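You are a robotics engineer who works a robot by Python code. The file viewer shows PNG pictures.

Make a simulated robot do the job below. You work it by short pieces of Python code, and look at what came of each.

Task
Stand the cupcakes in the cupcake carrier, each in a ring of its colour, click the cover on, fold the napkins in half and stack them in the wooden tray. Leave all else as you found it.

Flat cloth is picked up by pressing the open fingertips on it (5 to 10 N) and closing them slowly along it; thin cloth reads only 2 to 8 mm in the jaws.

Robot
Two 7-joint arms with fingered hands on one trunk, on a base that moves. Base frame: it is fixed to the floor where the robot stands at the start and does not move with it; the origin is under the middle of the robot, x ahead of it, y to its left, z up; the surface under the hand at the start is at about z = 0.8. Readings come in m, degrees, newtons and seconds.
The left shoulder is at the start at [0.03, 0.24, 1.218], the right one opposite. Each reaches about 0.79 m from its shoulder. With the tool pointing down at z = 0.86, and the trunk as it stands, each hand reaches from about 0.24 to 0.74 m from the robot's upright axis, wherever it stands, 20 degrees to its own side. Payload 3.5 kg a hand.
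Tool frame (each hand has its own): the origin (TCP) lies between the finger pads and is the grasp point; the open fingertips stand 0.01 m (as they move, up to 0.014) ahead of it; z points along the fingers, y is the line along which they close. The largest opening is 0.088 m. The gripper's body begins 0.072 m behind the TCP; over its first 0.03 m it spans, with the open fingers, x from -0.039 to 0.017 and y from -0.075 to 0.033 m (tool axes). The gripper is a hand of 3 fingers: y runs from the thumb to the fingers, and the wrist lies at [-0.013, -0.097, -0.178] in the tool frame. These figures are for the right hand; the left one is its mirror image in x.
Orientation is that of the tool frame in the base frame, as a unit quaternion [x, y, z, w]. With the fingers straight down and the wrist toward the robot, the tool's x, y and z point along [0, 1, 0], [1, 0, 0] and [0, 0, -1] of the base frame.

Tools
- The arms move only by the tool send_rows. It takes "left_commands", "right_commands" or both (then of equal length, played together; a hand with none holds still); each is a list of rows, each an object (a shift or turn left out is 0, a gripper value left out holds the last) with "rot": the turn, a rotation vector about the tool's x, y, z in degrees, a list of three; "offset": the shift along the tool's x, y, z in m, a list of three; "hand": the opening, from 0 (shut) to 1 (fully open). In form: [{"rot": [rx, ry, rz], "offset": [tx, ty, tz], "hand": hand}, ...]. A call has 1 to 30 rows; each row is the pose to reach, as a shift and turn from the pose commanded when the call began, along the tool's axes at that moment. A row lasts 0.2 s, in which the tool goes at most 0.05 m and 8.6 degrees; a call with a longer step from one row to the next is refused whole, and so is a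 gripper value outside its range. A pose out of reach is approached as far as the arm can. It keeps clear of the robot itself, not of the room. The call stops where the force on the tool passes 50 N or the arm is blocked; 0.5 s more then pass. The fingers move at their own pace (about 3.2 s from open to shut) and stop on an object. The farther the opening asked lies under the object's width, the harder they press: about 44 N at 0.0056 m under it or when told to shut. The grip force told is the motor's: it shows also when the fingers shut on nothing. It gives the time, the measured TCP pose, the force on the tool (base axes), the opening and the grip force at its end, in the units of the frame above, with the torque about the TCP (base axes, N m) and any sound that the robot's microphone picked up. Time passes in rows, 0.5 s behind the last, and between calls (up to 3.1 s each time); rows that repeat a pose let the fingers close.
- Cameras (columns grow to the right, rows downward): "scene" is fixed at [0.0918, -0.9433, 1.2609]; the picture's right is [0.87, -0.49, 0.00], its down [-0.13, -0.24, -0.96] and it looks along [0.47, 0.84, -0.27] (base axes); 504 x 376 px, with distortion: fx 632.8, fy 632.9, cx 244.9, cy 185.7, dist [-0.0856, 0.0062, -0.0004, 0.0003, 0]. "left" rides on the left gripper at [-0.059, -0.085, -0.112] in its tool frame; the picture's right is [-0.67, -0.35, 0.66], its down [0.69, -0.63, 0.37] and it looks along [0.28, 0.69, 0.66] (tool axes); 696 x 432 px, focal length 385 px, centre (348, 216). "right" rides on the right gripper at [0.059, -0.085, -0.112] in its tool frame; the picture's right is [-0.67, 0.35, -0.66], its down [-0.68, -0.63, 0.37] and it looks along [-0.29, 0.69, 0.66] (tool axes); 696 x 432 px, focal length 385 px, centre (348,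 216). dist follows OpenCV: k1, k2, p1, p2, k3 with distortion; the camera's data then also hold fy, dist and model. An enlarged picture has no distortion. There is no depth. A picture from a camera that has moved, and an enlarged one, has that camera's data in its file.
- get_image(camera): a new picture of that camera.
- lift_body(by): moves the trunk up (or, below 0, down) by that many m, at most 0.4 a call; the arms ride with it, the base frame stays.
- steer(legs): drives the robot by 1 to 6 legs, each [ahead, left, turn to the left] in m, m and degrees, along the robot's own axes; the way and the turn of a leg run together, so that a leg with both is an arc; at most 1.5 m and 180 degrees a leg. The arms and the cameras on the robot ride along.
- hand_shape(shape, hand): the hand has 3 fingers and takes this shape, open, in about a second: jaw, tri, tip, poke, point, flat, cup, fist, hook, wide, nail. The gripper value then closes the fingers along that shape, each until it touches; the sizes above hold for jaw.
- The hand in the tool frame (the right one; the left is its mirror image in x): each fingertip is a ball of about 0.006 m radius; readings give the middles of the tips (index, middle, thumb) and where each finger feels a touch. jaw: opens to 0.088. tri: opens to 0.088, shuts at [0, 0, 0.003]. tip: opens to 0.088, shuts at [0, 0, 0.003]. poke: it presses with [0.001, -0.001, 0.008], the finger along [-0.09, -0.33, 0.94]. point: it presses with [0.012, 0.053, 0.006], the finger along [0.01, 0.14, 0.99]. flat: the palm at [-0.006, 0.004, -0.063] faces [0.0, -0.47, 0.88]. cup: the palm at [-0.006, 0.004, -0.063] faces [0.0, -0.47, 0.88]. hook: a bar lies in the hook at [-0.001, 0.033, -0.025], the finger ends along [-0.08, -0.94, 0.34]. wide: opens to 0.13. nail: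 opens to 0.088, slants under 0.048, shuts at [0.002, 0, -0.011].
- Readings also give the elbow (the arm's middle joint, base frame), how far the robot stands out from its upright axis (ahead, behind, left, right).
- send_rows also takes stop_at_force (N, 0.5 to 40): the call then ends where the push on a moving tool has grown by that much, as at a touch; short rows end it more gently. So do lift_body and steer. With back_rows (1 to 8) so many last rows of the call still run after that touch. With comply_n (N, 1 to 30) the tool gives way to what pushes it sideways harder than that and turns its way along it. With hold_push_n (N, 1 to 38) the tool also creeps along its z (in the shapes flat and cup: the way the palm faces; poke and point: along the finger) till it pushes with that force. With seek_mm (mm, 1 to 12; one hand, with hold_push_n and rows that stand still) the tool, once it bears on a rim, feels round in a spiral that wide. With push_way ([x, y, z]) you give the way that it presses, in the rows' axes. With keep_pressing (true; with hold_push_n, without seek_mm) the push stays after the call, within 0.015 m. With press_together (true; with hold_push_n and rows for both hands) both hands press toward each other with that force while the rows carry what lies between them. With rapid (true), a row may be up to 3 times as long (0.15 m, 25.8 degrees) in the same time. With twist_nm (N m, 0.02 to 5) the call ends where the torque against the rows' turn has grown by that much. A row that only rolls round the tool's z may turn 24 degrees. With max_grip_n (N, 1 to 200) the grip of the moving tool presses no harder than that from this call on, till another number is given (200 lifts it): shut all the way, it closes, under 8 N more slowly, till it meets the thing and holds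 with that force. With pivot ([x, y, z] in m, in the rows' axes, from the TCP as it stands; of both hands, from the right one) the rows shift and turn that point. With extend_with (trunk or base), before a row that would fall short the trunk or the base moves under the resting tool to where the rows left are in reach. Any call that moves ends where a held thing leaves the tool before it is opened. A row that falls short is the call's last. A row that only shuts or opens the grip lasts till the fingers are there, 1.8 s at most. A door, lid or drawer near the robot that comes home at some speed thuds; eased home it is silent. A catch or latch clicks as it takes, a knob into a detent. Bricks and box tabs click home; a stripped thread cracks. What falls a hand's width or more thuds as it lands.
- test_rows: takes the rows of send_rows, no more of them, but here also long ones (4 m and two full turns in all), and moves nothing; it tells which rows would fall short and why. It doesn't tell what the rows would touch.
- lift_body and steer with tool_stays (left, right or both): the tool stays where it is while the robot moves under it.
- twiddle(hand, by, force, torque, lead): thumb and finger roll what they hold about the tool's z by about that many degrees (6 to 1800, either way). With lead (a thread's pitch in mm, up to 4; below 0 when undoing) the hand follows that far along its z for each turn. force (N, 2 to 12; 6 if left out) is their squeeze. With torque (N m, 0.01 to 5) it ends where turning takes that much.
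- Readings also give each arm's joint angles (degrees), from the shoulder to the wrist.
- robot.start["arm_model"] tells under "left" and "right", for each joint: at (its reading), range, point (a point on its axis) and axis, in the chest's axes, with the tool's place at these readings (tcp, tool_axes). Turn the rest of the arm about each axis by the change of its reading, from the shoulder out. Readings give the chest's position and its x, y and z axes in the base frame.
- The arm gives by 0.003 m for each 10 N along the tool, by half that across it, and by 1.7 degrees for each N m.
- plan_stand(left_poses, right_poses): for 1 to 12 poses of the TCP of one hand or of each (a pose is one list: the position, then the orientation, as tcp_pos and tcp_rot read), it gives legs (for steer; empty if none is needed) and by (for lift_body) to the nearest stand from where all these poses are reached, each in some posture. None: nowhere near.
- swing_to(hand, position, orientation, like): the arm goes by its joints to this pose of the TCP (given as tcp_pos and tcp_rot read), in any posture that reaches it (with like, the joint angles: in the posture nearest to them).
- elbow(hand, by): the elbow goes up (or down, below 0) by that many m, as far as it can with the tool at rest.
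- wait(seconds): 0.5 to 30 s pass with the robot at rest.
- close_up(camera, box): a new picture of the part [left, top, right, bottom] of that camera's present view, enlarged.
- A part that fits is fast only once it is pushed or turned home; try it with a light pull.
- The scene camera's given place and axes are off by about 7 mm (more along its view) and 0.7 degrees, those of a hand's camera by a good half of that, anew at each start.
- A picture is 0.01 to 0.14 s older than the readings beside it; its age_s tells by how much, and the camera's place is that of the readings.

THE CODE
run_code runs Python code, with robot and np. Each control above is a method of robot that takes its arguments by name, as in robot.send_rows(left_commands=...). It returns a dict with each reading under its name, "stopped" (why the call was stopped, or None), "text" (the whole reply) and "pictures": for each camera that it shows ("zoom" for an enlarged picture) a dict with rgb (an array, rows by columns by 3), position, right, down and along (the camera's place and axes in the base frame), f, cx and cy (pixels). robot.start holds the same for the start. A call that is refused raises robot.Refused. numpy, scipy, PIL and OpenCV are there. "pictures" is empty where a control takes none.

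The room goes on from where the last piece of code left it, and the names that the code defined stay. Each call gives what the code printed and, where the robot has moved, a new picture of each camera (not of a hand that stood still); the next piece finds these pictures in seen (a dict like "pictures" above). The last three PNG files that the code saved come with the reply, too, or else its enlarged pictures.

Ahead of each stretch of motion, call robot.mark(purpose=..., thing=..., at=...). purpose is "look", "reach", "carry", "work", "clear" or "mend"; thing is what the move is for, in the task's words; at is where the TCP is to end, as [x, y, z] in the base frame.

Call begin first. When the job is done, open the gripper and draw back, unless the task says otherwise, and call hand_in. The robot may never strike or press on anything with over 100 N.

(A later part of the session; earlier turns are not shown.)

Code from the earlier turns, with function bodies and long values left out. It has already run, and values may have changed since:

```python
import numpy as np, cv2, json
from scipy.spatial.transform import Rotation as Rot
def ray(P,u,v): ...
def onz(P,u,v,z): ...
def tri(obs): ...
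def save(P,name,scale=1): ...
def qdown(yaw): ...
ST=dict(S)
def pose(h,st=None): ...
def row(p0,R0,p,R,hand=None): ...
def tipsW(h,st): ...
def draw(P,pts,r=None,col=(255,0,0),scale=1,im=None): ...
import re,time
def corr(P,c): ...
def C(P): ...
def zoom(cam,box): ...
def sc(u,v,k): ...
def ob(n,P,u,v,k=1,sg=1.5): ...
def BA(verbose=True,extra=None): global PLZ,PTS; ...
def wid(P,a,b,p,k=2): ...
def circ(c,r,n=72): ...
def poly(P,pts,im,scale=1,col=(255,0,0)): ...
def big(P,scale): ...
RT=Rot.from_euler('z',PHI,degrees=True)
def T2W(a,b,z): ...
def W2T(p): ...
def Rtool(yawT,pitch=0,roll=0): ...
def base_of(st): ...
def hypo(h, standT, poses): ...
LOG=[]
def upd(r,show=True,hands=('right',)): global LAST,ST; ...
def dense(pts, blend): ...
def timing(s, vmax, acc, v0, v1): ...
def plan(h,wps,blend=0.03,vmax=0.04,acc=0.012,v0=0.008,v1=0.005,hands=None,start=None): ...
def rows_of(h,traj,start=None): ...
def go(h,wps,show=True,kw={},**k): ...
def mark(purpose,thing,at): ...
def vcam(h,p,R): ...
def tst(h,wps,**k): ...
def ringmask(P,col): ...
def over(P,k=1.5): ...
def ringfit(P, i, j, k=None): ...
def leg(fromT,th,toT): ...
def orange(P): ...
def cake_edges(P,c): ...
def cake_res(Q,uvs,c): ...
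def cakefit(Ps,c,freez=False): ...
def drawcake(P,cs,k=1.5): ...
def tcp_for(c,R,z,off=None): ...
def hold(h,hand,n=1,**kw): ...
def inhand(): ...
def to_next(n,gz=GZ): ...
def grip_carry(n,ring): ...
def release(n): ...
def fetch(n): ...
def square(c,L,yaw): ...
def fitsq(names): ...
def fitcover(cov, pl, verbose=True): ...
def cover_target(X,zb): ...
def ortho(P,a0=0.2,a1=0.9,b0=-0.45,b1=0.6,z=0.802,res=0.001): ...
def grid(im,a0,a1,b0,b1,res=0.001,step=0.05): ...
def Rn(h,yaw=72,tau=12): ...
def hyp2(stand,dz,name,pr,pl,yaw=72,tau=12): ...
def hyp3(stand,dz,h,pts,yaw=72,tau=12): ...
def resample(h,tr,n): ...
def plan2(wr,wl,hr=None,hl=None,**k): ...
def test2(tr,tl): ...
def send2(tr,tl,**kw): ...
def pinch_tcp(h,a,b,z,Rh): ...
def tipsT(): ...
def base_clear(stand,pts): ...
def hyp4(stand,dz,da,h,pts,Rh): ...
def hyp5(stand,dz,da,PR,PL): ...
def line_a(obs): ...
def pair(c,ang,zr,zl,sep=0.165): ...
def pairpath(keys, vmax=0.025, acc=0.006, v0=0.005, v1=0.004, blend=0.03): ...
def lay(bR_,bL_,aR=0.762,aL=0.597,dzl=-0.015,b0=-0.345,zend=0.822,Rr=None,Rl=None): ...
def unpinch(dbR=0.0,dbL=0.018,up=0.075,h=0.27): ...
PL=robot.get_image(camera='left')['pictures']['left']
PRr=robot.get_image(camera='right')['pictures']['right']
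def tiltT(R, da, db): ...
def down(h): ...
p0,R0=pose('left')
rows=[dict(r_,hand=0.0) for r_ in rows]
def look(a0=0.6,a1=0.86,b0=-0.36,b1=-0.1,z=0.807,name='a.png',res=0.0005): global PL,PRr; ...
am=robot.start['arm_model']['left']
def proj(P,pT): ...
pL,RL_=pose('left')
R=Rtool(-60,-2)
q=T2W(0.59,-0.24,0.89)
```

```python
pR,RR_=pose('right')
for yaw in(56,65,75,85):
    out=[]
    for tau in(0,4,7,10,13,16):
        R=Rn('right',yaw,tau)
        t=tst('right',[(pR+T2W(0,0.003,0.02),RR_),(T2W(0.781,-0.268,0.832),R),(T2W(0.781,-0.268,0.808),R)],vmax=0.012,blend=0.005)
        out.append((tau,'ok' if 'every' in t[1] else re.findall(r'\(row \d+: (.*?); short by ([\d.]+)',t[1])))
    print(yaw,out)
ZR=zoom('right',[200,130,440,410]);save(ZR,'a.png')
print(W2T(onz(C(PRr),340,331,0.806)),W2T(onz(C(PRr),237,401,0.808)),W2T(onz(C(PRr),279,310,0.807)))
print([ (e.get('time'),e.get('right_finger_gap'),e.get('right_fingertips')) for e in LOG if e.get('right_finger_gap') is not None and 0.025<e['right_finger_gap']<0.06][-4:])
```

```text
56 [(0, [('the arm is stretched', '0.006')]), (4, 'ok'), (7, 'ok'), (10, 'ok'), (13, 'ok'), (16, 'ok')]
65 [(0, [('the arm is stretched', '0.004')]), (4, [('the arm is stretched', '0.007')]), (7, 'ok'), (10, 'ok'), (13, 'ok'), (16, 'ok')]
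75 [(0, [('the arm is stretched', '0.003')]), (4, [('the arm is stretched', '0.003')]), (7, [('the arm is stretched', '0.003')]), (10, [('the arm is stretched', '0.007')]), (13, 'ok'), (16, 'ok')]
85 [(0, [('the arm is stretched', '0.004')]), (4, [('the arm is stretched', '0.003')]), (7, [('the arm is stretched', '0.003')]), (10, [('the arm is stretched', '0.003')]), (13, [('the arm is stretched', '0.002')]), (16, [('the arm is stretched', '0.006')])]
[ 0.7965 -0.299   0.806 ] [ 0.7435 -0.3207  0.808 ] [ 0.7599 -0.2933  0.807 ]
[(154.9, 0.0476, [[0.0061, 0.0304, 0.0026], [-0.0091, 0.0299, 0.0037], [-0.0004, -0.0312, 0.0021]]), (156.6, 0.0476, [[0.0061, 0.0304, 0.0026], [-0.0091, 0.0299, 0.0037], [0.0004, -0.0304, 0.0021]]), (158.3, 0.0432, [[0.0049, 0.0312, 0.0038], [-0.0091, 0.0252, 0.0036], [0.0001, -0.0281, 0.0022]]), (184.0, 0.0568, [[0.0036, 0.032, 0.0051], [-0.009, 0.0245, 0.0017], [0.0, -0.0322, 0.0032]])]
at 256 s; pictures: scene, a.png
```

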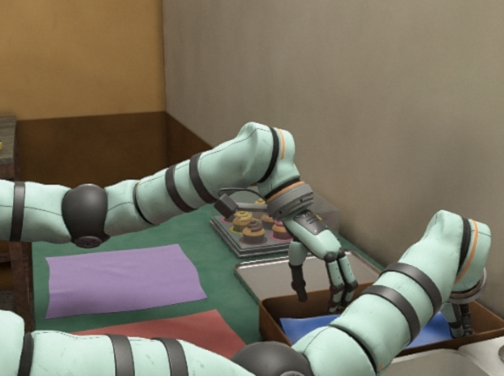

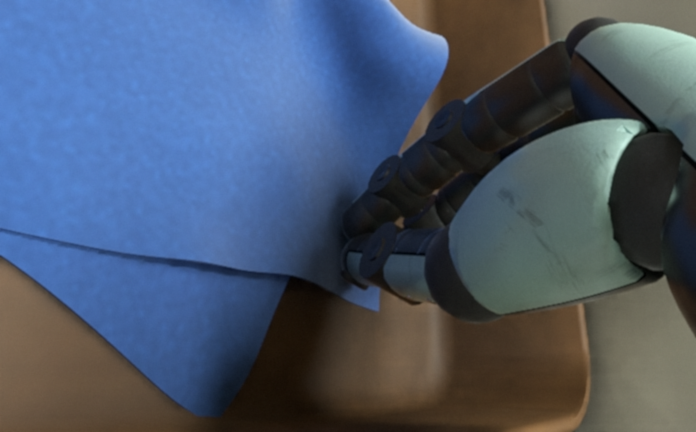

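```python
R=Rn('right',65,7);q=(0.781,-0.267)
mark('mend','blue napkin',T2W(q[0],q[1],0.813))
wp=[(pR+T2W(0,0.001,0.012),RR_),(T2W(q[0],q[1],0.836),R),(T2W(q[0],q[1],0.828),R),(T2W(q[0],q[1],0.8165),R)]
print(tst('right',wp,vmax=0.007,acc=0.004,v0=0.005,v1=0.003,blend=0.006))
go('right',wp,vmax=0.007,acc=0.004,v0=0.005,v1=0.003,blend=0.006,hands=[0.0,0.34,0.34,0.34],kw=dict(max_grip_n=12))
upd(robot.send_rows(right_commands=[{'hand':0.34}]*6,hold_push_n=7,push_way=down('right'),keep_pressing=True),True,('right',));tipsT()
```

```text
(15, 'every row is in reach')
t=260.2 right T[ 0.783  -0.2662  0.815 ] F[-1.1, 1.1, -0.1] gap 0.0296 grip 0.0 elbow [ 0.447 -0.411  1.002] 
    ["right joints allow a turn about the tool's z of: [60.0, 0.0]", 'stops so far: 2']
t=261.9 right T[ 0.7819 -0.2656  0.8144] F[-0.6, 0.5, 7.1] gap 0.0292 grip 0.0 elbow [ 0.447 -0.41   1.003] 
    ["right joints allow a turn about the tool's z of: [0.0, 0.0]", 'stops so far: 2']
right [[0.7861, -0.2458, 0.8108], [0.7983, -0.2513, 0.8129], [0.7736, -0.2851, 0.8117]]
left [[0.5958, -0.2617, 0.8847], [0.6098, -0.2549, 0.885], [0.5762, -0.2184, 0.884]]
at 262 s; pictures: scene, right
```

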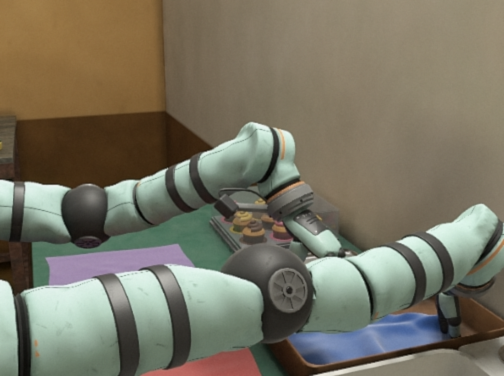

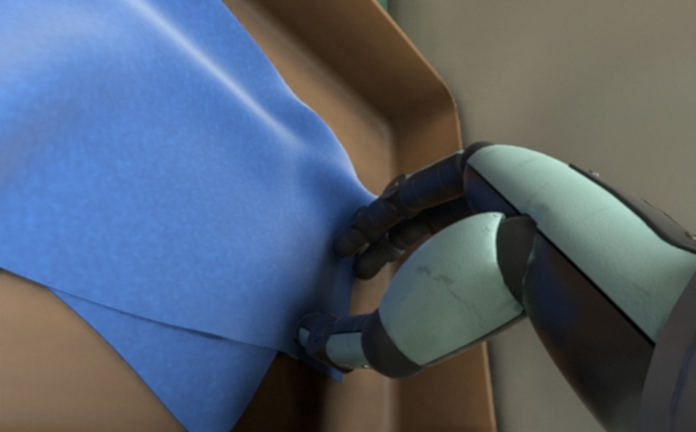

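```python
upd(robot.send_rows(right_commands=[{'hand':0.0}]*4,hold_push_n=6,push_way=down('right'),max_grip_n=13),True,('right',));tipsT()
save(zoom('right',[220,130,460,410]),'a.png');save(zoom('scene',[270,270,504,376]),'b.png')
```

```text
t=264.3 right T[ 0.7819 -0.2656  0.8145] F[-1.0, 0.8, 4.8] gap 0.0 grip 12.9 elbow [ 0.447 -0.411  1.001] 
    ["right joints allow a turn about the tool's z of: [60.0, 0.0]", 'stops so far: 2']
right [[0.7782, -0.2613, 0.8109], [0.7934, -0.2693, 0.8107], [0.7813, -0.2747, 0.8123]]
left [[0.5959, -0.2617, 0.8848], [0.6099, -0.2549, 0.8851], [0.5763, -0.2184, 0.8841]]
at 264 s; pictures: scene, right, a.png, b.png
```

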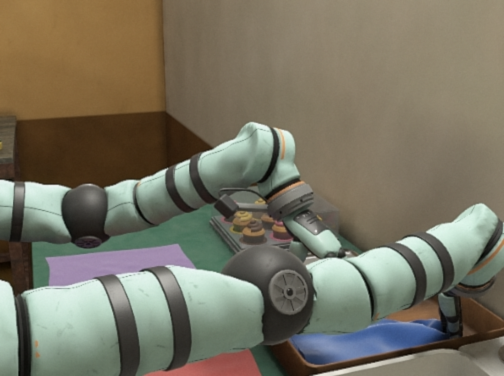

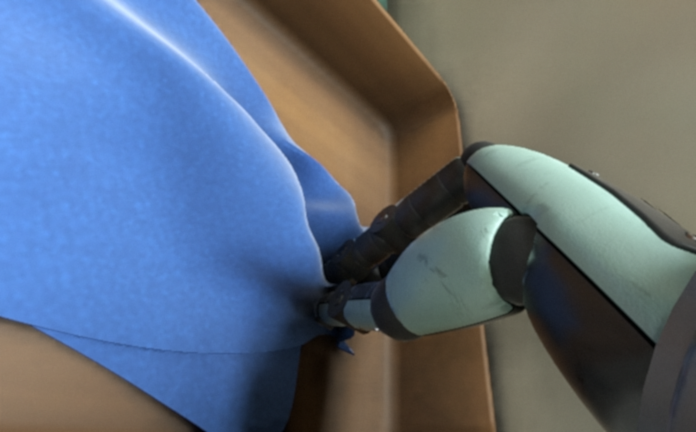

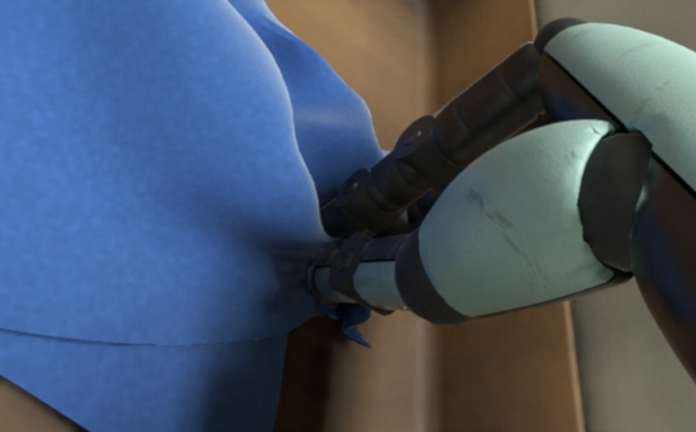

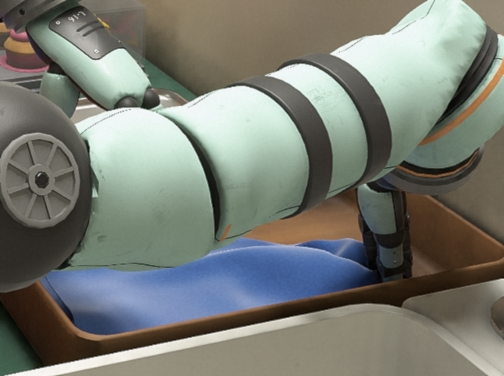

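```python
look(0.5,0.86)
ZL=zoom('left',[330,130,600,432]);save(ZL,'b.png')
save(zoom('scene',[265,300,385,376]),'c.png')
```

```text
at 264 s; pictures: a.png, b.png, c.png
```

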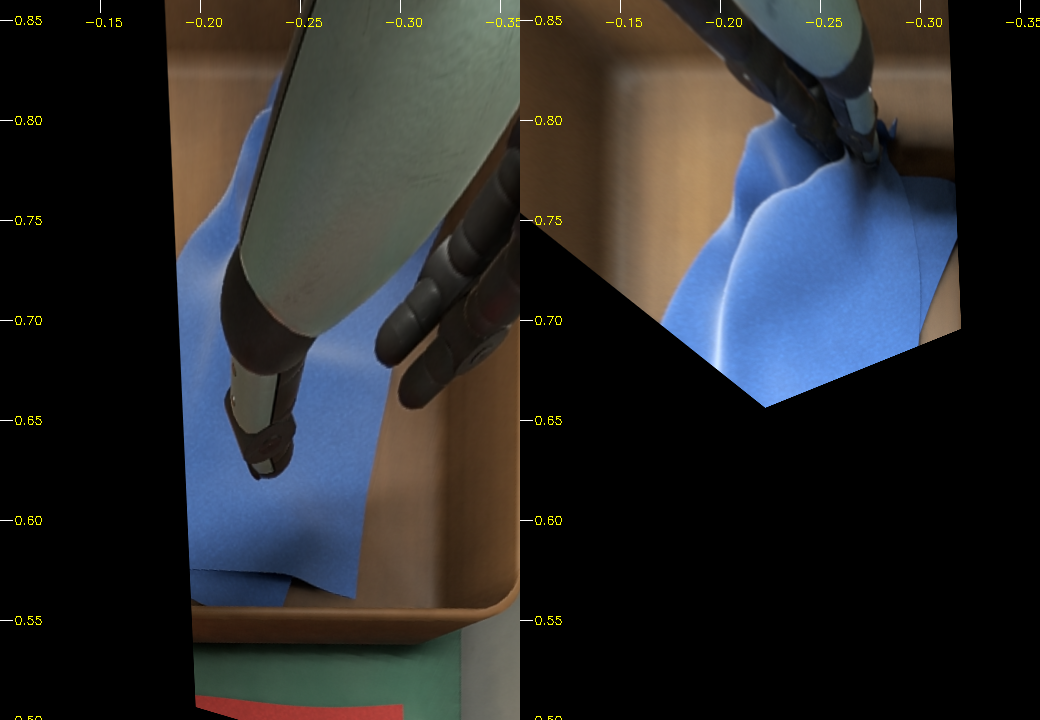

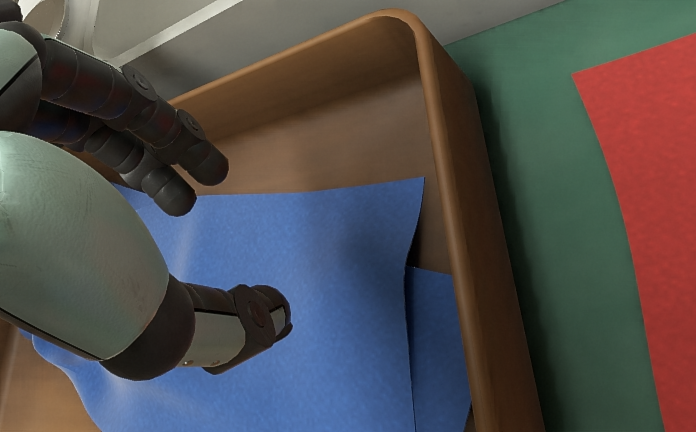

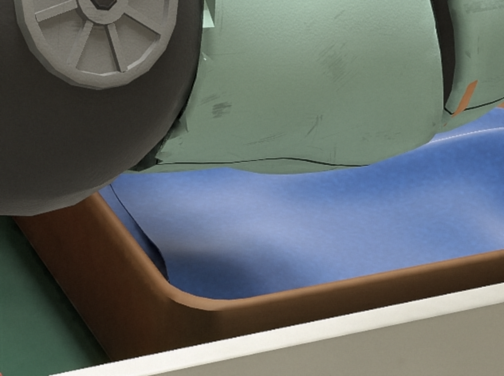

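```python
R=Rtool(-22,-1);q=(0.598,-0.2655)
mark('mend','blue napkin',T2W(q[0],q[1],0.8145))
wp=[(T2W(q[0],q[1],0.862),R),(T2W(q[0],q[1],0.8175),R)]
k=dict(vmax=0.016,acc=0.004,v0=0.005,v1=0.003,blend=0.01)
print(tst('left',wp,**k))
go('left',wp,hands=[0.34,0.34],kw=dict(max_grip_n=13),**k)
tipsT()
look(0.5,0.86)
```

```text
(19, 'every row is in reach')
t=268.7 left T[ 0.5973 -0.2652  0.8177] F[0.3, 0.1, 1.5] gap 0.0308 grip 0.0 elbow [ 0.314 -0.014  0.929] 
    ["left joints allow a turn about the tool's z of: [60.0, -40.0]", 'stops so far: 2']
right [[0.7786, -0.2622, 0.8108], [0.7933, -0.2696, 0.8107], [0.7811, -0.275, 0.8123]]
left [[0.6155, -0.2777, 0.8145], [0.6199, -0.2653, 0.8135], [0.5769, -0.2569, 0.8155]]
at 269 s; pictures: scene, left, a.png
```

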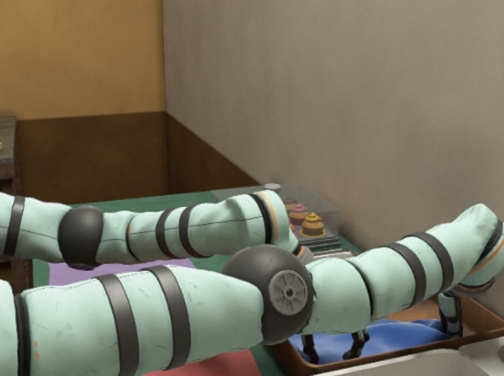

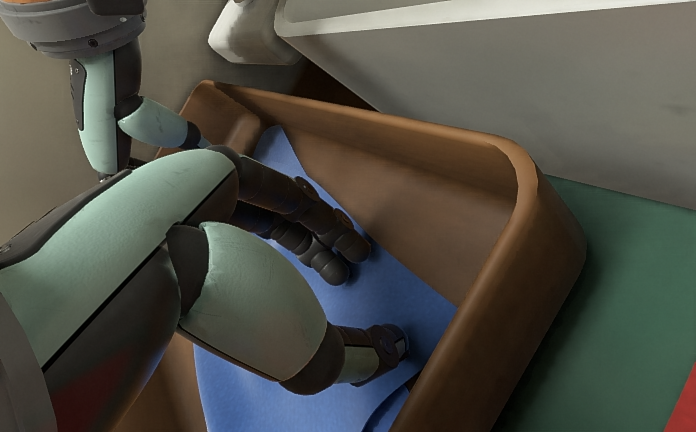

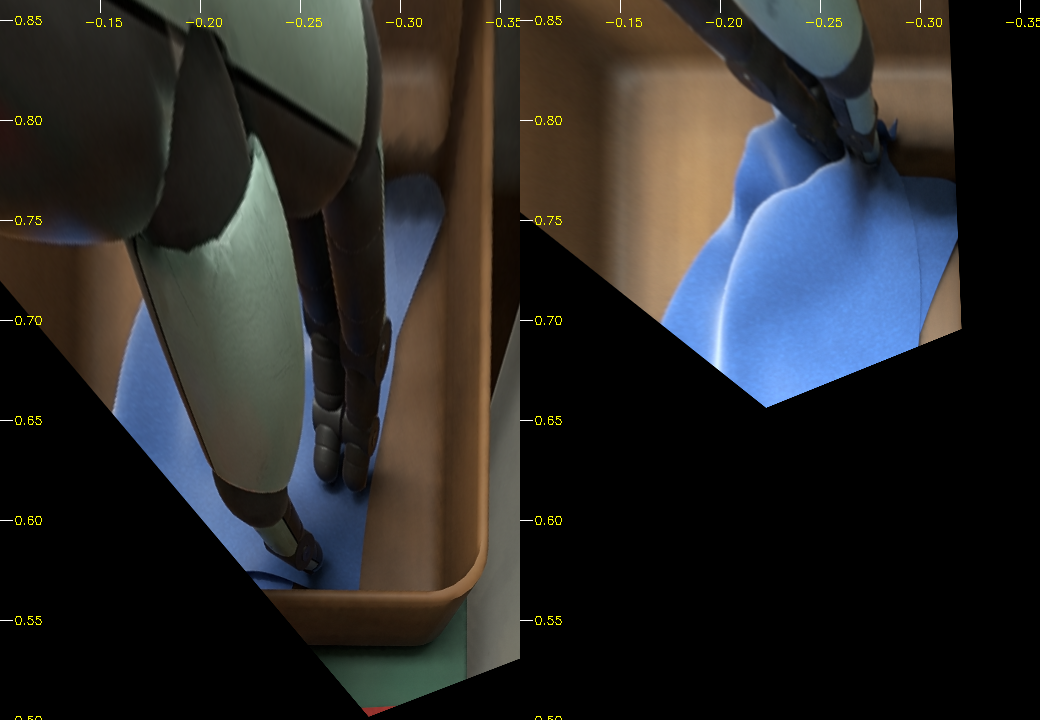

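```python
upd(robot.send_rows(left_commands=[{'hand':0.34,'rot':[-1.0,0,0],'offset':[0,0,0.001]}]+[{'hand':0.34,'rot':[-1.5,0,0],'offset':[0,0,0.002]}]*6,hold_push_n=7,keep_pressing=True),True,('left',));tipsT()
rows=[{'hand':0.0,'offset':[0,0.0012*i,0]} for i in(1,2,3,4)]+[{'hand':0.0,'offset':[0,0.0048,0]}]*3
upd(robot.send_rows(left_commands=rows,hold_push_n=6,max_grip_n=13),True,('left',));tipsT()
save(zoom('left',[250,180,500,432]),'a.png');save(zoom('scene',[270,270,504,376]),'b.png')
```

```text
t=270.6 left T[ 0.5972 -0.2652  0.8153] F[0.4, 0.8, 5.1] gap 0.0304 grip 0.0 elbow [ 0.312 -0.01   0.923] 
    ["left joints allow a turn about the tool's z of: [60.0, -40.0]", 'stops so far: 2']
right [[0.7779, -0.2625, 0.8108], [0.7926, -0.2698, 0.8107], [0.7804, -0.2753, 0.8123]]
left [[0.6155, -0.2776, 0.8127], [0.6197, -0.265, 0.8139], [0.5779, -0.2576, 0.8124]]
t=272.5 left T[ 0.6018 -0.2678  0.8157] F[-0.5, -0.2, 6.4] gap 0.0 grip 2.8 elbow [ 0.313 -0.014  0.926] 
    ["left joints allow a turn about the tool's z of: [60.0, -40.0]", 'stops so far: 2']
right [[0.7779, -0.2626, 0.8108], [0.7926, -0.2699, 0.8107], [0.7805, -0.2754, 0.8123]]
left [[0.6016, -0.2743, 0.8126], [0.6072, -0.2593, 0.8121], [0.5966, -0.2651, 0.8118]]
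at 273 s; pictures: scene, left, a.png, b.png
```

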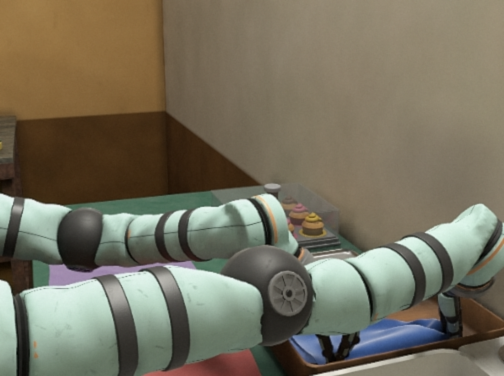

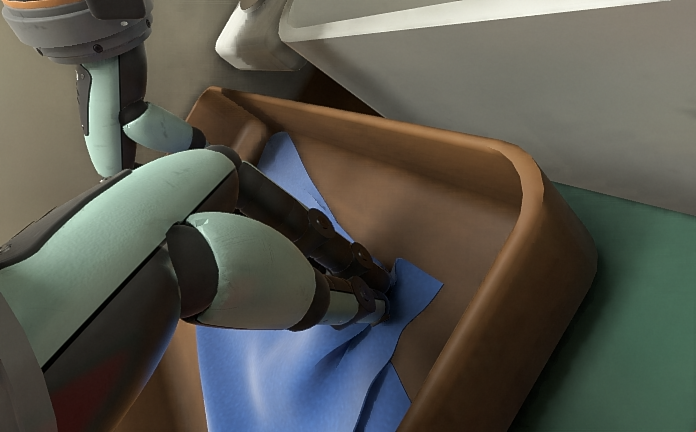

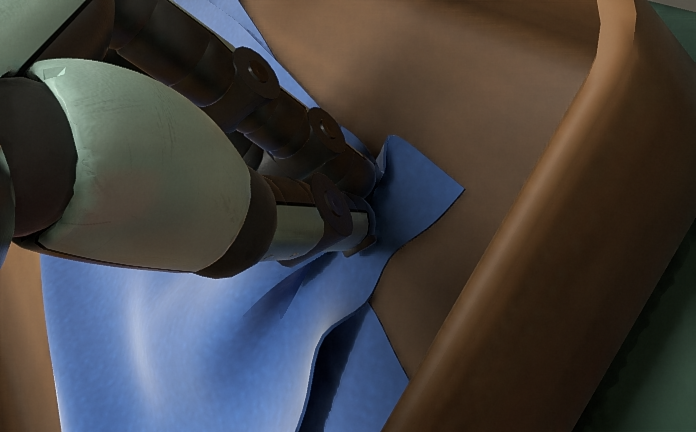

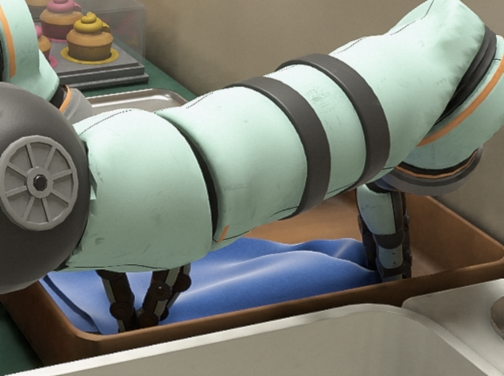

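```python
pR,RR_=pose('right');pL,RL_=pose('left')
print(np.linalg.norm(pR-pL))
for tr_,tl2 in[(0,0),(8,8),(15,15),(22,20)]:
    Ra=tiltT(RR_,tr_,0);La=tiltT(RL_,tl2,0)
    K=[(T2W(0.781,-0.262,0.86),RR_,T2W(0.603,-0.262,0.868),RL_),(T2W(0.777,-0.225,0.96),tiltT(RR_,tr_/2,0),T2W(0.601,-0.225,0.98),tiltT(RL_,tl2/2,0)),(T2W(0.775,-0.25,1.06),Ra,T2W(0.599,-0.25,1.08),La)]
    tr,tl=pairpath(K,vmax=0.018,acc=0.004,v0=0.003)
    print(tr_,tl2,test2(tr,tl))
```

```text
0.1793292223816297
0 0 (19, ['right hand would fall short: row 8, 9, 10, 11, 12, 13, 14, 15, 16, 17, 18, 19 (row 8: the arm is stretched; short by 0.017 m and 0.0 degrees; no clear posture reaches the last pose from here; it does with the base 0.1 m ahead and 0.0 to the left; it does with the tool turned by [5.0, -30.0, 2.0] degrees about the base axes; with extend_with the robot looks for a place from which the rows are in re'])
8 8 (19, ['right hand would fall short: row 15, 16, 17, 18, 19 (row 15: the arm is stretched; short by 0.01 m and 0.0 degrees; no clear posture reaches the last pose from here; it does with the base 0.1 m ahead and 0.0 to the left; it does with the tool turned by [4.0, -30.0, 3.0] degrees about the base axes; with extend_with the robot looks for a place from which the rows are in reach)'])
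15 15 (19, ['every row is in reach'])
22 20 (19, ['every row is in reach'])
at 273 s; pictures: scene
```

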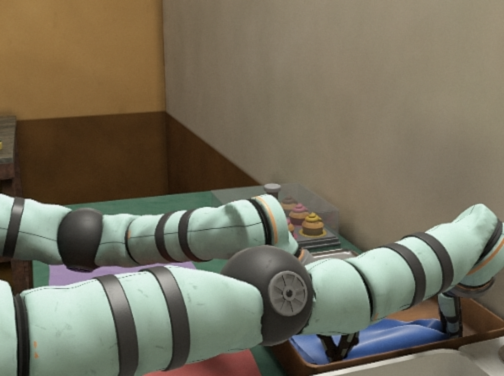

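```python
Ra=tiltT(RR_,17,0);La=tiltT(RL_,4,0)
K=[(T2W(0.780,-0.262,0.86),RR_,T2W(0.603,-0.262,0.866),RL_),(T2W(0.777,-0.235,0.96),tiltT(RR_,9,0),T2W(0.601,-0.235,0.975),tiltT(RL_,2,0)),(T2W(0.773,-0.27,1.055),Ra,T2W(0.597,-0.27,1.075),La)]
tr,tl=pairpath(K,vmax=0.018,acc=0.004,v0=0.003)
tr=[(pR,RR_,0.0)]*2+tr;tl=[(pL,RL_,0.0)]*2+tl
t=test2(tr,tl);print(t)
if 'every' in t[1][0]:
    mark('mend','blue napkin',K[-1][0])
    send2(tr,tl,max_grip_n=13)
    save(zoom('scene',[230,130,504,376]),'a.png')
```

```text
(21, ['every row is in reach'])
t=278.3 right T[ 0.7727 -0.2707  1.0521] F[-3.0, 1.8, 0.9] gap 0.0 grip 13.3 elbow [ 0.45  -0.444  1.044] 
t=278.3 left T[ 0.5995 -0.2698  1.0725] F[0.2, 0.2, 1.1] gap 0.0 grip 2.9 elbow [ 0.322 -0.047  1.085] 
    ["left joints allow a turn about the tool's z of: [30.0, -20.0]", "right joints allow a turn about the tool's z of: [30.0, -10.0]", 'stops so far: 2']
at 278 s; pictures: scene, right, left, a.png
```

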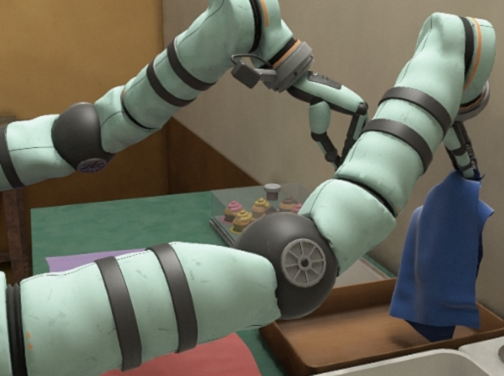

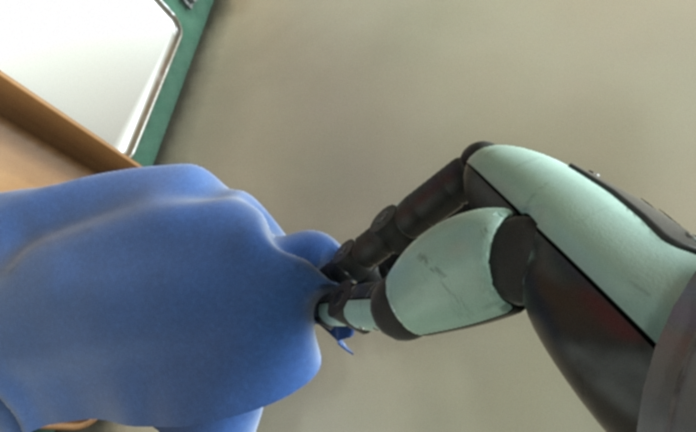

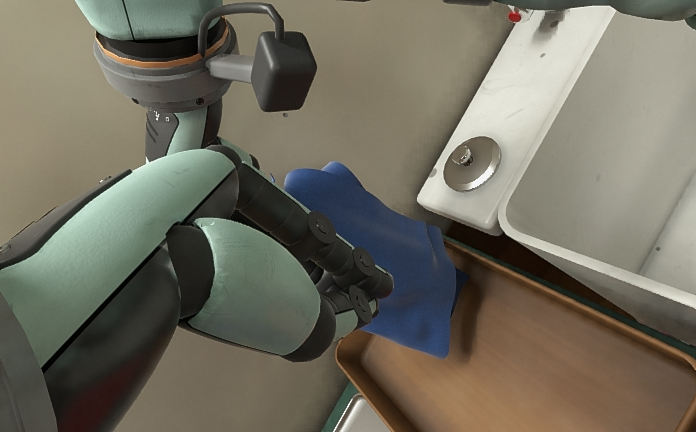

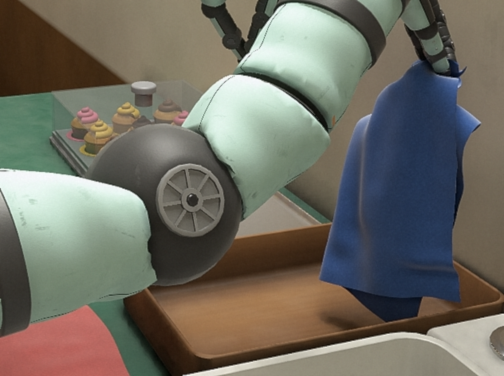

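```python
print(ST['left_fingertips'],ST['right_fingertips'],LAST['text'][-400:])
ZS=zoom('scene',[360,160,504,350]);save(ZS,'a.png',1.5)
ZL=zoom('left',[260,140,500,380]);save(ZL,'b.png',1.5)
PRr=robot.get_image(camera='right')['pictures']['right'];PRr['cam']='right'
print(ZS['rgb'].shape,ZL['rgb'].shape)
```

```text
[[-0.0072, 0.0006, 0.0033], [0.0099, 0.0017, 0.0037], [0.0024, -0.0029, -0.0002]] [[0.0048, 0.0019, 0.0032], [-0.0115, 0.0014, 0.0051], [-0.003, -0.0086, 0.0024]] t joints allow a turn about the tool's z of: [30.0, -20.0]
right joints allow a turn about the tool's z of: [30.0, -10.0]
trunk travel left (down, up): [-0.107, 0.347]
robot x, y, heading: [-0.0876, -0.2598, 4.1]
stands out: [0.81, 0.25, 0.31, 0.36]
chest position: [-0.0172, -0.2557, 1.0179]
chest axes: [[0.9462, 0.0703, -0.3157], [-0.0737, 0.9973, 0.0011], [0.315, 0.0222, 0.9488]]
stops so far: 2
(376, 504, 3) (432, 696, 3)
at 280 s; pictures: a.png, b.png
```

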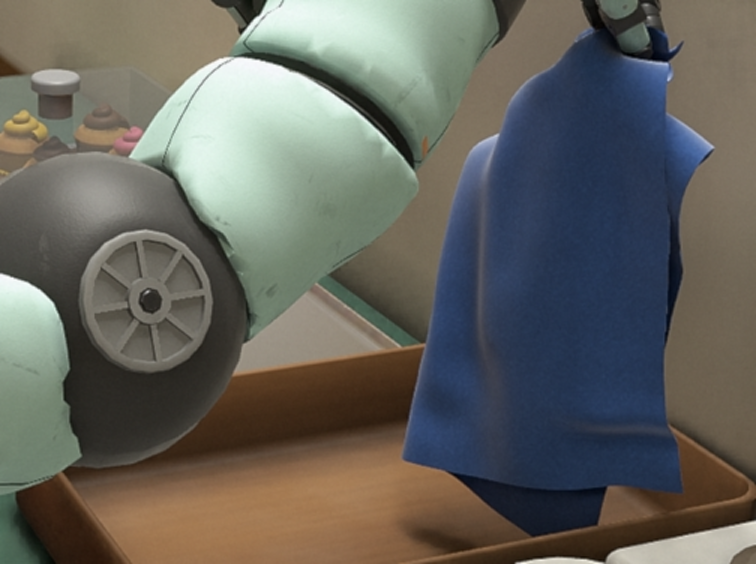

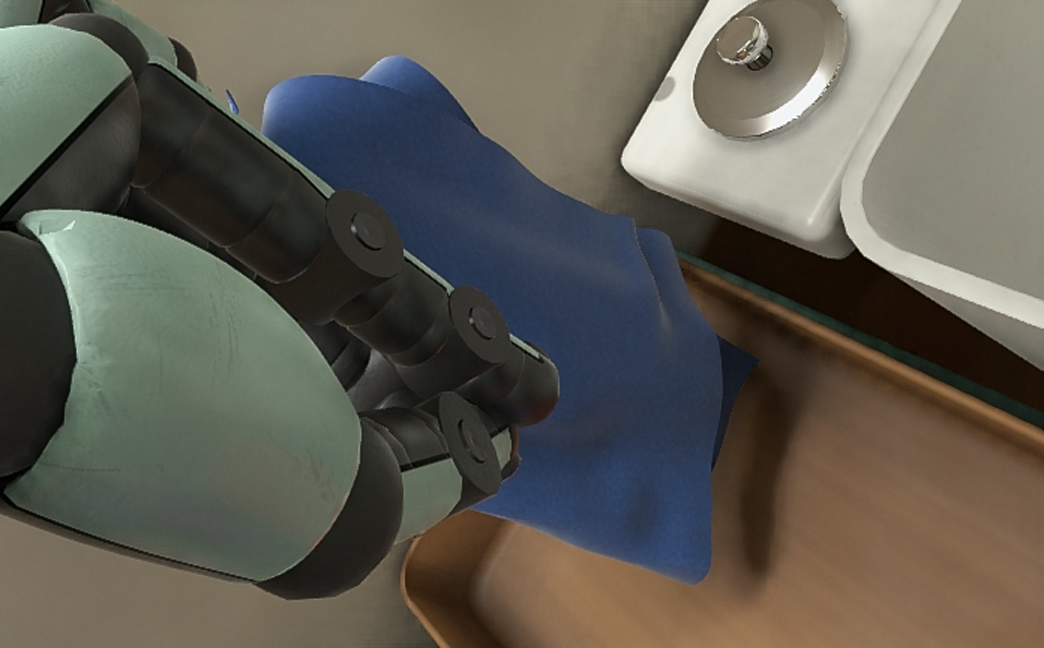

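```python
S=C(ZS);L=C(ZL)
for n,s_,l_ in[('TN',(682,492),(668,233)),('foldback',(403,460),(703,583)),('crease on edge',(668,428),(634,219)),('bulge top',(714,149),(398,57)),('shoulder',(668,68),(275,88)),('BN',(570,545),(758,360))]:
    p,e=tri([(S,*sc(*s_,1.5)),(L,*sc(*l_,1.5))]);print(n,W2T(p).round(3),e)
print(W2T(np.array(ST['chest position'])))
```

```text
TN [ 0.778 -0.333  0.865] [0.0, 0.0]
foldback [ 0.707 -0.226  0.837] [0.001, 0.001]
crease on edge [ 0.77  -0.328  0.894] [0.0005, 0.0005]
bulge top [ 0.775 -0.329  1.017] [0.0027, 0.0027]
shoulder [ 0.773 -0.301  1.046] [0.0001, 0.0001]
BN [ 0.741 -0.307  0.83 ] [0.0029, 0.0029]
[ 0.0321 -0.2543  1.0179]
at 280 s; pictures: none, as the robot has not moved
```

```python
pR,RR_=pose('right');pL,RL_=pose('left')
def short(t):return 'ok' if 'every' in t else re.findall(r'\((row \d+): (.*?); short by ([\d.]+) m and ([\d.]+)',t)
def Lgrasp(az,tilt):
    # left tool: fingers pointing along azimuth az, tilted from straight down by tilt, thumb on the left
    return RT*Rot.from_euler('z',az,degrees=True)*Rot.from_euler('y',-tilt,degrees=True)*RT.inv()*Rtool(-90)
for q in[(0.66,-0.31,1.14),(0.62,-0.28,1.14),(0.68,-0.27,1.14)]:
  for yaw in(-30,-45,-60):
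    out=[]
    for tl_ in(0,15,30):
        R=tiltT(Rtool(yaw),tl_,0)
        tr,tl=plan2([(T2W(0.74,-0.28,1.11),tiltT(Rtool(30),20,0)),(T2W(*q),R)],[(T2W(0.5,-0.15,1.08),Lgrasp(0,20)*Rot.from_euler('z',-30,degrees=True)),(T2W(q[0]-0.17,q[1]+0.02,1.03),Lgrasp(5,60))])
        t=robot.test_rows(right_commands=rows_of('right',tr),left_commands=rows_of('left',tl))['text']
        out.append((tl_,len(tr),[(('R' if l.startswith('right') else 'L'),short(l)) for l in t.split('\n') if 'fall short' in l]))
    print(q,yaw,out)
```

```text
(0.66, -0.31, 1.14) -30 [(0, 17, [('L', [('row 14', 'the arm would meet the other arm', '0.01', '3.0')])]), (15, 16, [('L', [('row 14', 'the arm would meet the other arm', '0.008', '3.0')])]), (30, 17, [])]
(0.66, -0.31, 1.14) -45 [(0, 19, [('L', [('row 15', 'the arm would meet the other arm', '0.01', '3.0')])]), (15, 18, [('L', [('row 15', 'the arm would meet the other arm', '0.009', '3.0')])]), (30, 18, [])]
(0.66, -0.31, 1.14) -60 [(0, 21, []), (15, 20, [('L', [('row 15', 'the arm would meet the other arm', '0.004', '1.0')])]), (30, 20, [('L', [('row 16', 'the arm would meet the other arm', '0.018', '6.0')])])]
(0.62, -0.28, 1.14) -30 [(0, 17, []), (15, 16, [('L', [('row 13', 'the arm would meet the other arm', '0.018', '7.0')])]), (30, 17, [('L', [('row 15', 'the arm would meet the other arm', '0.007', '2.0')])])]
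(0.62, -0.28, 1.14) -45 [(0, 19, []), (15, 18, [('L', [('row 14', 'the arm would meet the other arm', '0.013', '5.0')])]), (30, 18, [('L', [('row 15', 'the arm would meet the other arm', '0.008', '3.0')])])]
(0.62, -0.28, 1.14) -60 [(0, 21, []), (15, 20, [('L', [('row 15', 'the arm would meet the other arm', '0.015', '6.0')])]), (30, 20, [('L', [('row 16', 'the arm would meet the other arm', '0.009', '3.0')])])]
(0.68, -0.27, 1.14) -30 [(0, 17, []), (15, 16, []), (30, 17, [('L', [('row 16', 'the arm would meet the other arm', '0.003', '1.0')])])]
(0.68, -0.27, 1.14) -45 [(0, 19, []), (15, 18, []), (30, 18, [])]
(0.68, -0.27, 1.14) -60 [(0, 21, [('R', [('row 18', 'the arm is stretched', '0.004', '5.0')])]), (15, 20, [('L', [('row 17', 'the arm would meet the other arm', '0.006', '3.0')])]), (30, 20, [('L', [('row 16', 'the arm would meet the other arm', '0.007', '3.0')])])]
at 280 s; pictures: scene
```

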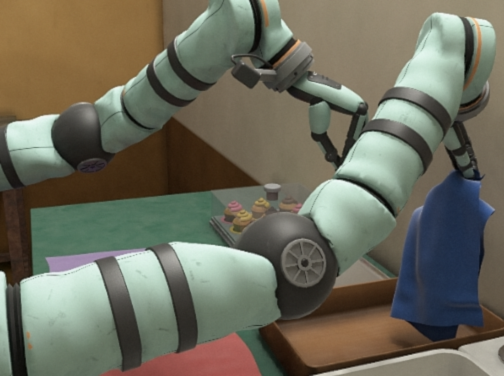

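```python
q=(0.685,-0.27,1.14);R=tiltT(Rtool(-45),15,0)
wr=[(T2W(0.755,-0.272,1.105),tiltT(Rtool(50),22,0)),(T2W(0.715,-0.272,1.135),tiltT(Rtool(5),18,0)),(T2W(*q),R)]
wl=[(T2W(0.54,-0.22,1.06),Lgrasp(0,20)*Rot.from_euler('z',-35,degrees=True)),(T2W(0.51,-0.21,1.01),Lgrasp(0,60))]
tr,tl=plan2(wr,wl,hl=[0.5,0.5],vmax=0.03,acc=0.006)
t=test2(tr,tl);print(t)
if 'every' in t[1][0]:
    mark('mend','blue napkin',T2W(*q))
    send2(tr,tl)
    ZS=zoom('scene',[290,90,480,320]);save(ZS,'a.png',1.5)
```

```text
(24, ['every row is in reach'])
t=285.4 right T[ 0.6857 -0.2706  1.1398] F[0.1, 0.8, 1.2] gap 0.0 grip 12.6 elbow [ 0.418 -0.331  1.073] 
t=285.4 left T[ 0.5096 -0.2092  1.0096] F[1.3, -0.4, 2.2] gap 0.0432 grip 0.0 elbow [0.294 0.088 0.919] 
    ["left joints allow a turn about the tool's z of: [100.0, -80.0]", "right joints allow a turn about the tool's z of: [20.0, -130.0]", 'stops so far: 2']
at 285 s; pictures: scene, right, left, a.png
```

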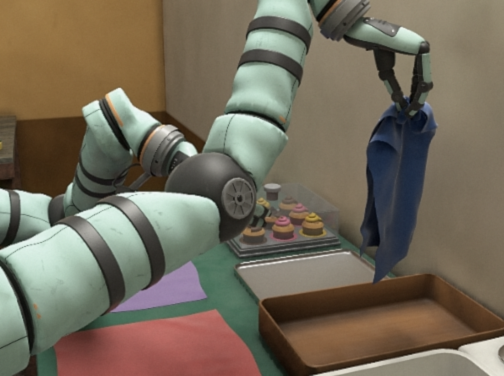

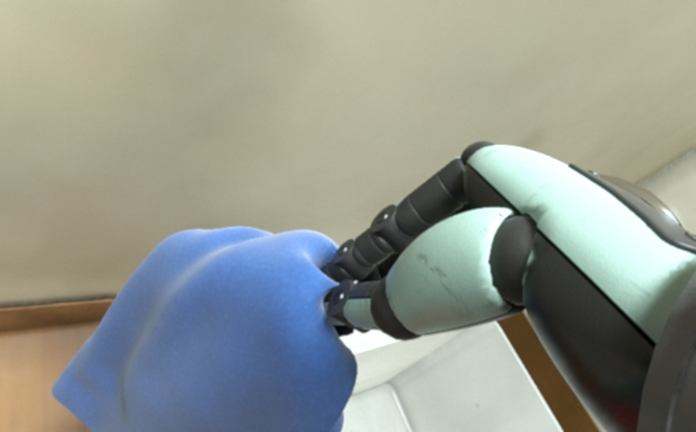

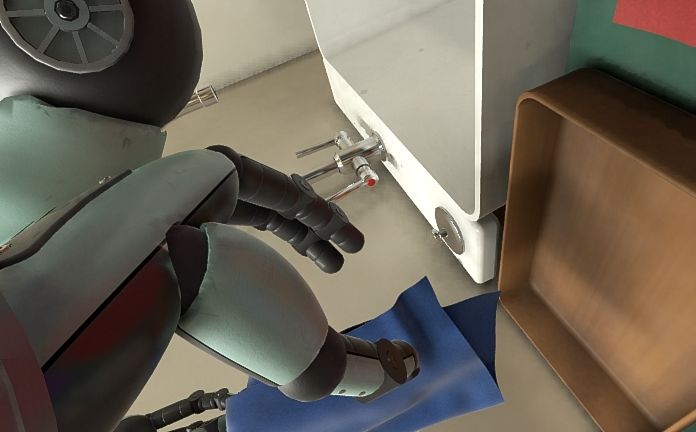

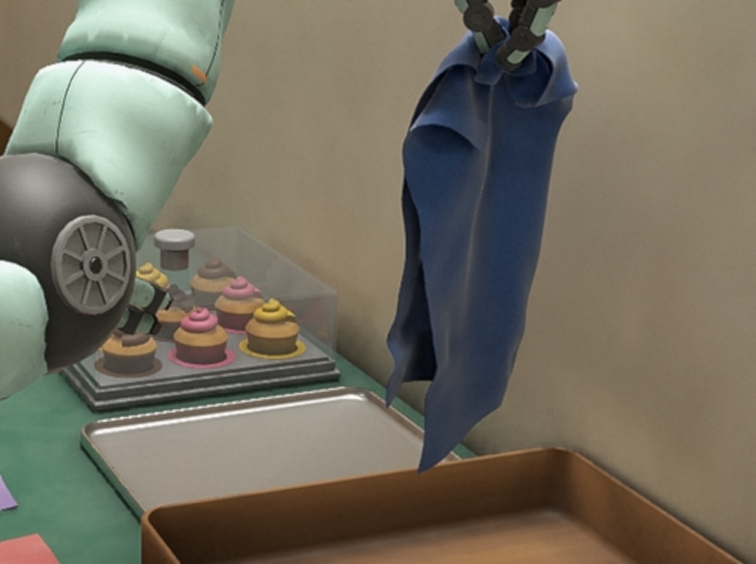

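```python
ZL=zoom('left',[320,250,540,432]);save(ZL,'b.png',1.5)
ZS2=zoom('scene',[340,200,430,295]);save(ZS2,'a.png',1.5)
PL=seen['left'];PL['cam']='left'
S=C(ZS);L=C(PL)
for n,s_,l_ in[('TN',(387,406),(425.5,275.5)),('BN',(420,471),(498,292)),('foldback',(505,402),(503,401)),('edge up',(388,340),(399,297))]:
    p,e=tri([(S,*sc(*s_,1.5)),(L,*l_)]);print(n,W2T(p).round(3),e)
```

```text
TN [ 0.627 -0.273  0.958] [0.0006, 0.0006]
BN [ 0.66  -0.253  0.909] [0.0002, 0.0002]
foldback [ 0.742 -0.207  0.927] [0.0078, 0.0078]
edge up [ 0.629 -0.266  0.986] [0.0046, 0.0046]
at 286 s; pictures: b.png, a.png
```

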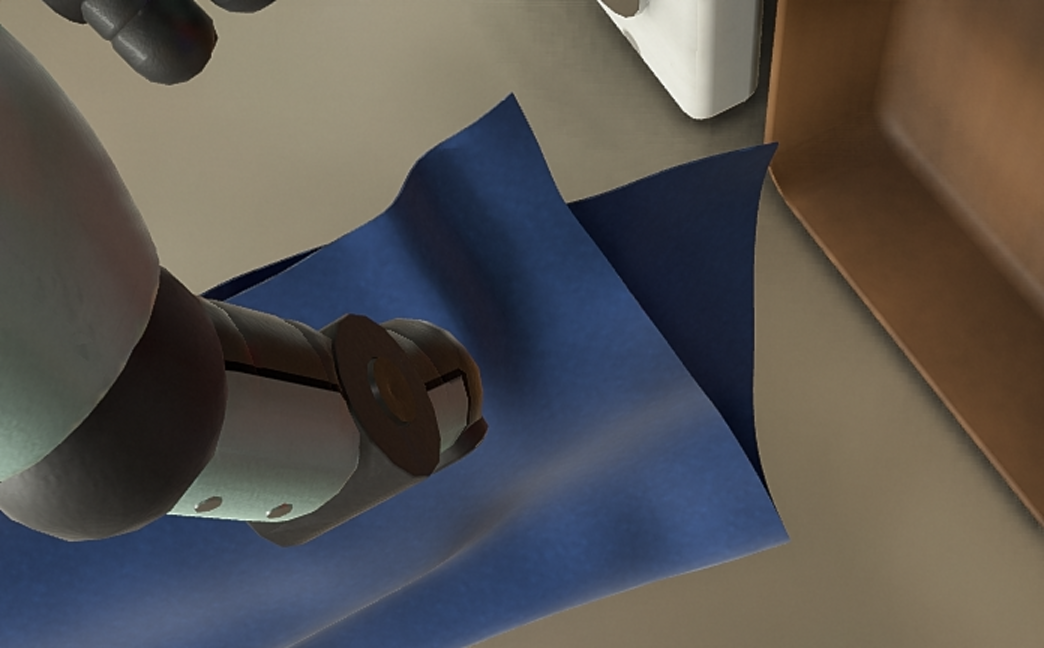

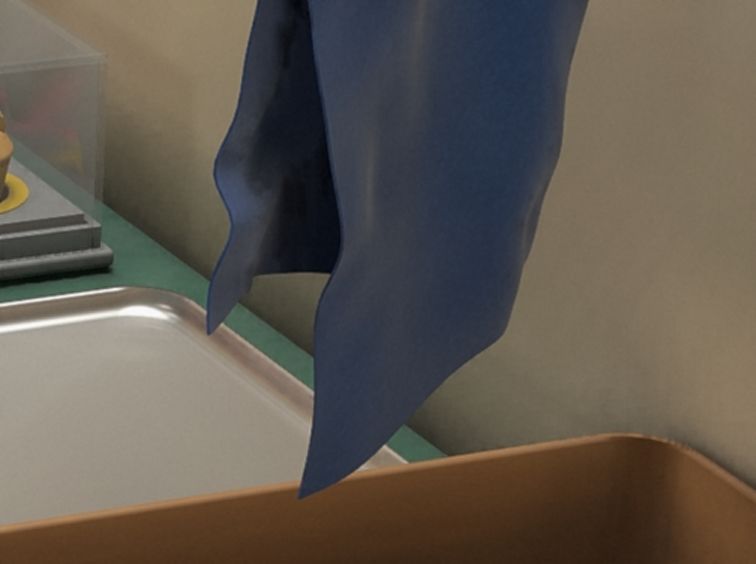

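```python
P=T2W(0.640,-0.264,0.972)
for az,tl_ in[(8,70),(4,70),(0,70),(-5,70)]:
    R=Lgrasp(az,tl_);zt=R.apply([0,0,1])
    wp=[(P-0.055*zt,R),(P,R)]
    t=tst('left',wp,vmax=0.025,acc=0.006,v1=0.003);print(az,t)
    if 'every' in t[1]:break
if 'every' in t[1]:
    mark('mend','blue napkin',P)
    go('left',wp,vmax=0.025,acc=0.006,v1=0.003,hands=[0.45,0.45]);tipsT()
    ZS2=zoom('scene',[290,180,430,295]);save(ZS2,'a.png',1.5)
```

```text
8 (10, 'every row is in reach')
t=288.4 left T[ 0.6398 -0.2644  0.9726] F[0.6, -0.6, 2.0] gap 0.0396 grip 0.1 elbow [0.311 0.021 0.927] 
    ["left joints allow a turn about the tool's z of: [30.0, -50.0]", 'stops so far: 2']
right [[0.6911, -0.2688, 1.1381], [0.6802, -0.28, 1.1331], [0.6804, -0.2669, 1.1351]]
left [[0.6448, -0.2898, 0.9668], [0.6488, -0.288, 0.9792], [0.638, -0.2383, 0.9724]]
at 288 s; pictures: scene, left, a.png
```

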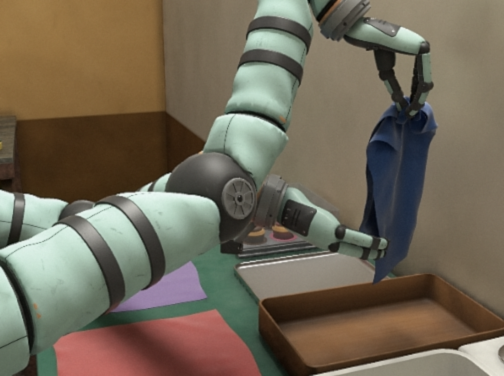

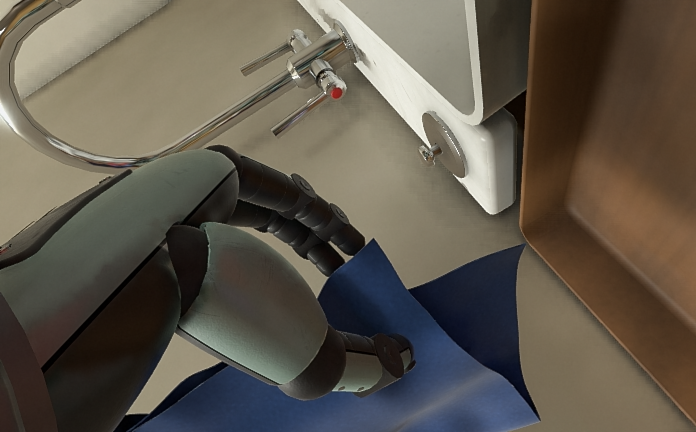

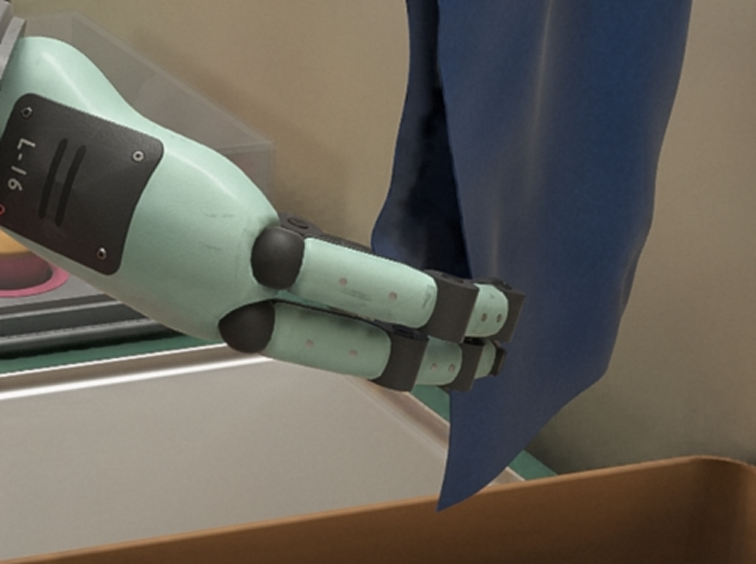

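```python
PL=seen['left'];PL['cam']='left';S=C(ZS2);L=C(PL)
def curve_match(PA,ptsA,PB,polyB):
    pb=np.array(polyB,float);d=np.r_[0,np.cumsum(np.linalg.norm(np.diff(pb,axis=0),axis=1))];ts=np.linspace(0,d[-1],200)
    for a in ptsA:
        best=min(((tri([(PA,*a),(PB,np.interp(t,d,pb[:,0]),np.interp(t,d,pb[:,1]))])) for t in ts),key=lambda r:r[1][0])
        print(a,W2T(best[0]).round(3),best[1])
curve_match(L,[(525,245),(480,257),(440,275),(410,290),(225,363)],S,[sc(*p,1.5) for p in[(439,511),(447,450),(450,400),(462,340),(472,275),(465,220),(452,120),(440,0)]])
print('TN',W2T(tri([(L,373,238),(C(ZS),*sc(387,406,1.5))])[0]).round(3))
```

```text
(525, 245) [ 0.66  -0.253  0.907] [0.0001, 0.0001]
(480, 257) [ 0.658 -0.258  0.924] [0.0001, 0.0001]
(440, 275) [ 0.657 -0.26   0.942] [0.0001, 0.0001]
(410, 290) [ 0.658 -0.261  0.956] [0.0002, 0.0002]
(225, 363) [ 0.644 -0.27   1.037] [0.0001, 0.0001]
TN [ 0.627 -0.273  0.958]
at 288 s; pictures: none, as the robot has not moved
```

```python
rows=[{'hand':0.0,'offset':[0,0.001,-0.0015]},{'hand':0.0,'offset':[0,0.002,-0.0025]},{'hand':0.0,'offset':[0,0.002,-0.0025]},{'hand':0.0,'offset':[0,0.002,-0.0025]}]
upd(robot.send_rows(left_commands=rows,max_grip_n=8),True,('left',));print(ST['left_fingertips'])
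save(zoom('left',[280,190,500,400]),'b.png');save(zoom('scene',[330,200,420,290]),'a.png')
```

```text
t=289.7 left T[ 0.6381 -0.2673  0.9734] F[0.9, -1.3, 1.7] gap 0.012 grip 0.1 elbow [0.311 0.019 0.927] 
    ["left joints allow a turn about the tool's z of: [30.0, -50.0]", 'stops so far: 2']
[[-0.0047, 0.0087, 0.0041], [0.009, 0.0105, 0.0028], [-0.0001, -0.0146, 0.002]]
at 290 s; pictures: scene, left, b.png, a.png
```

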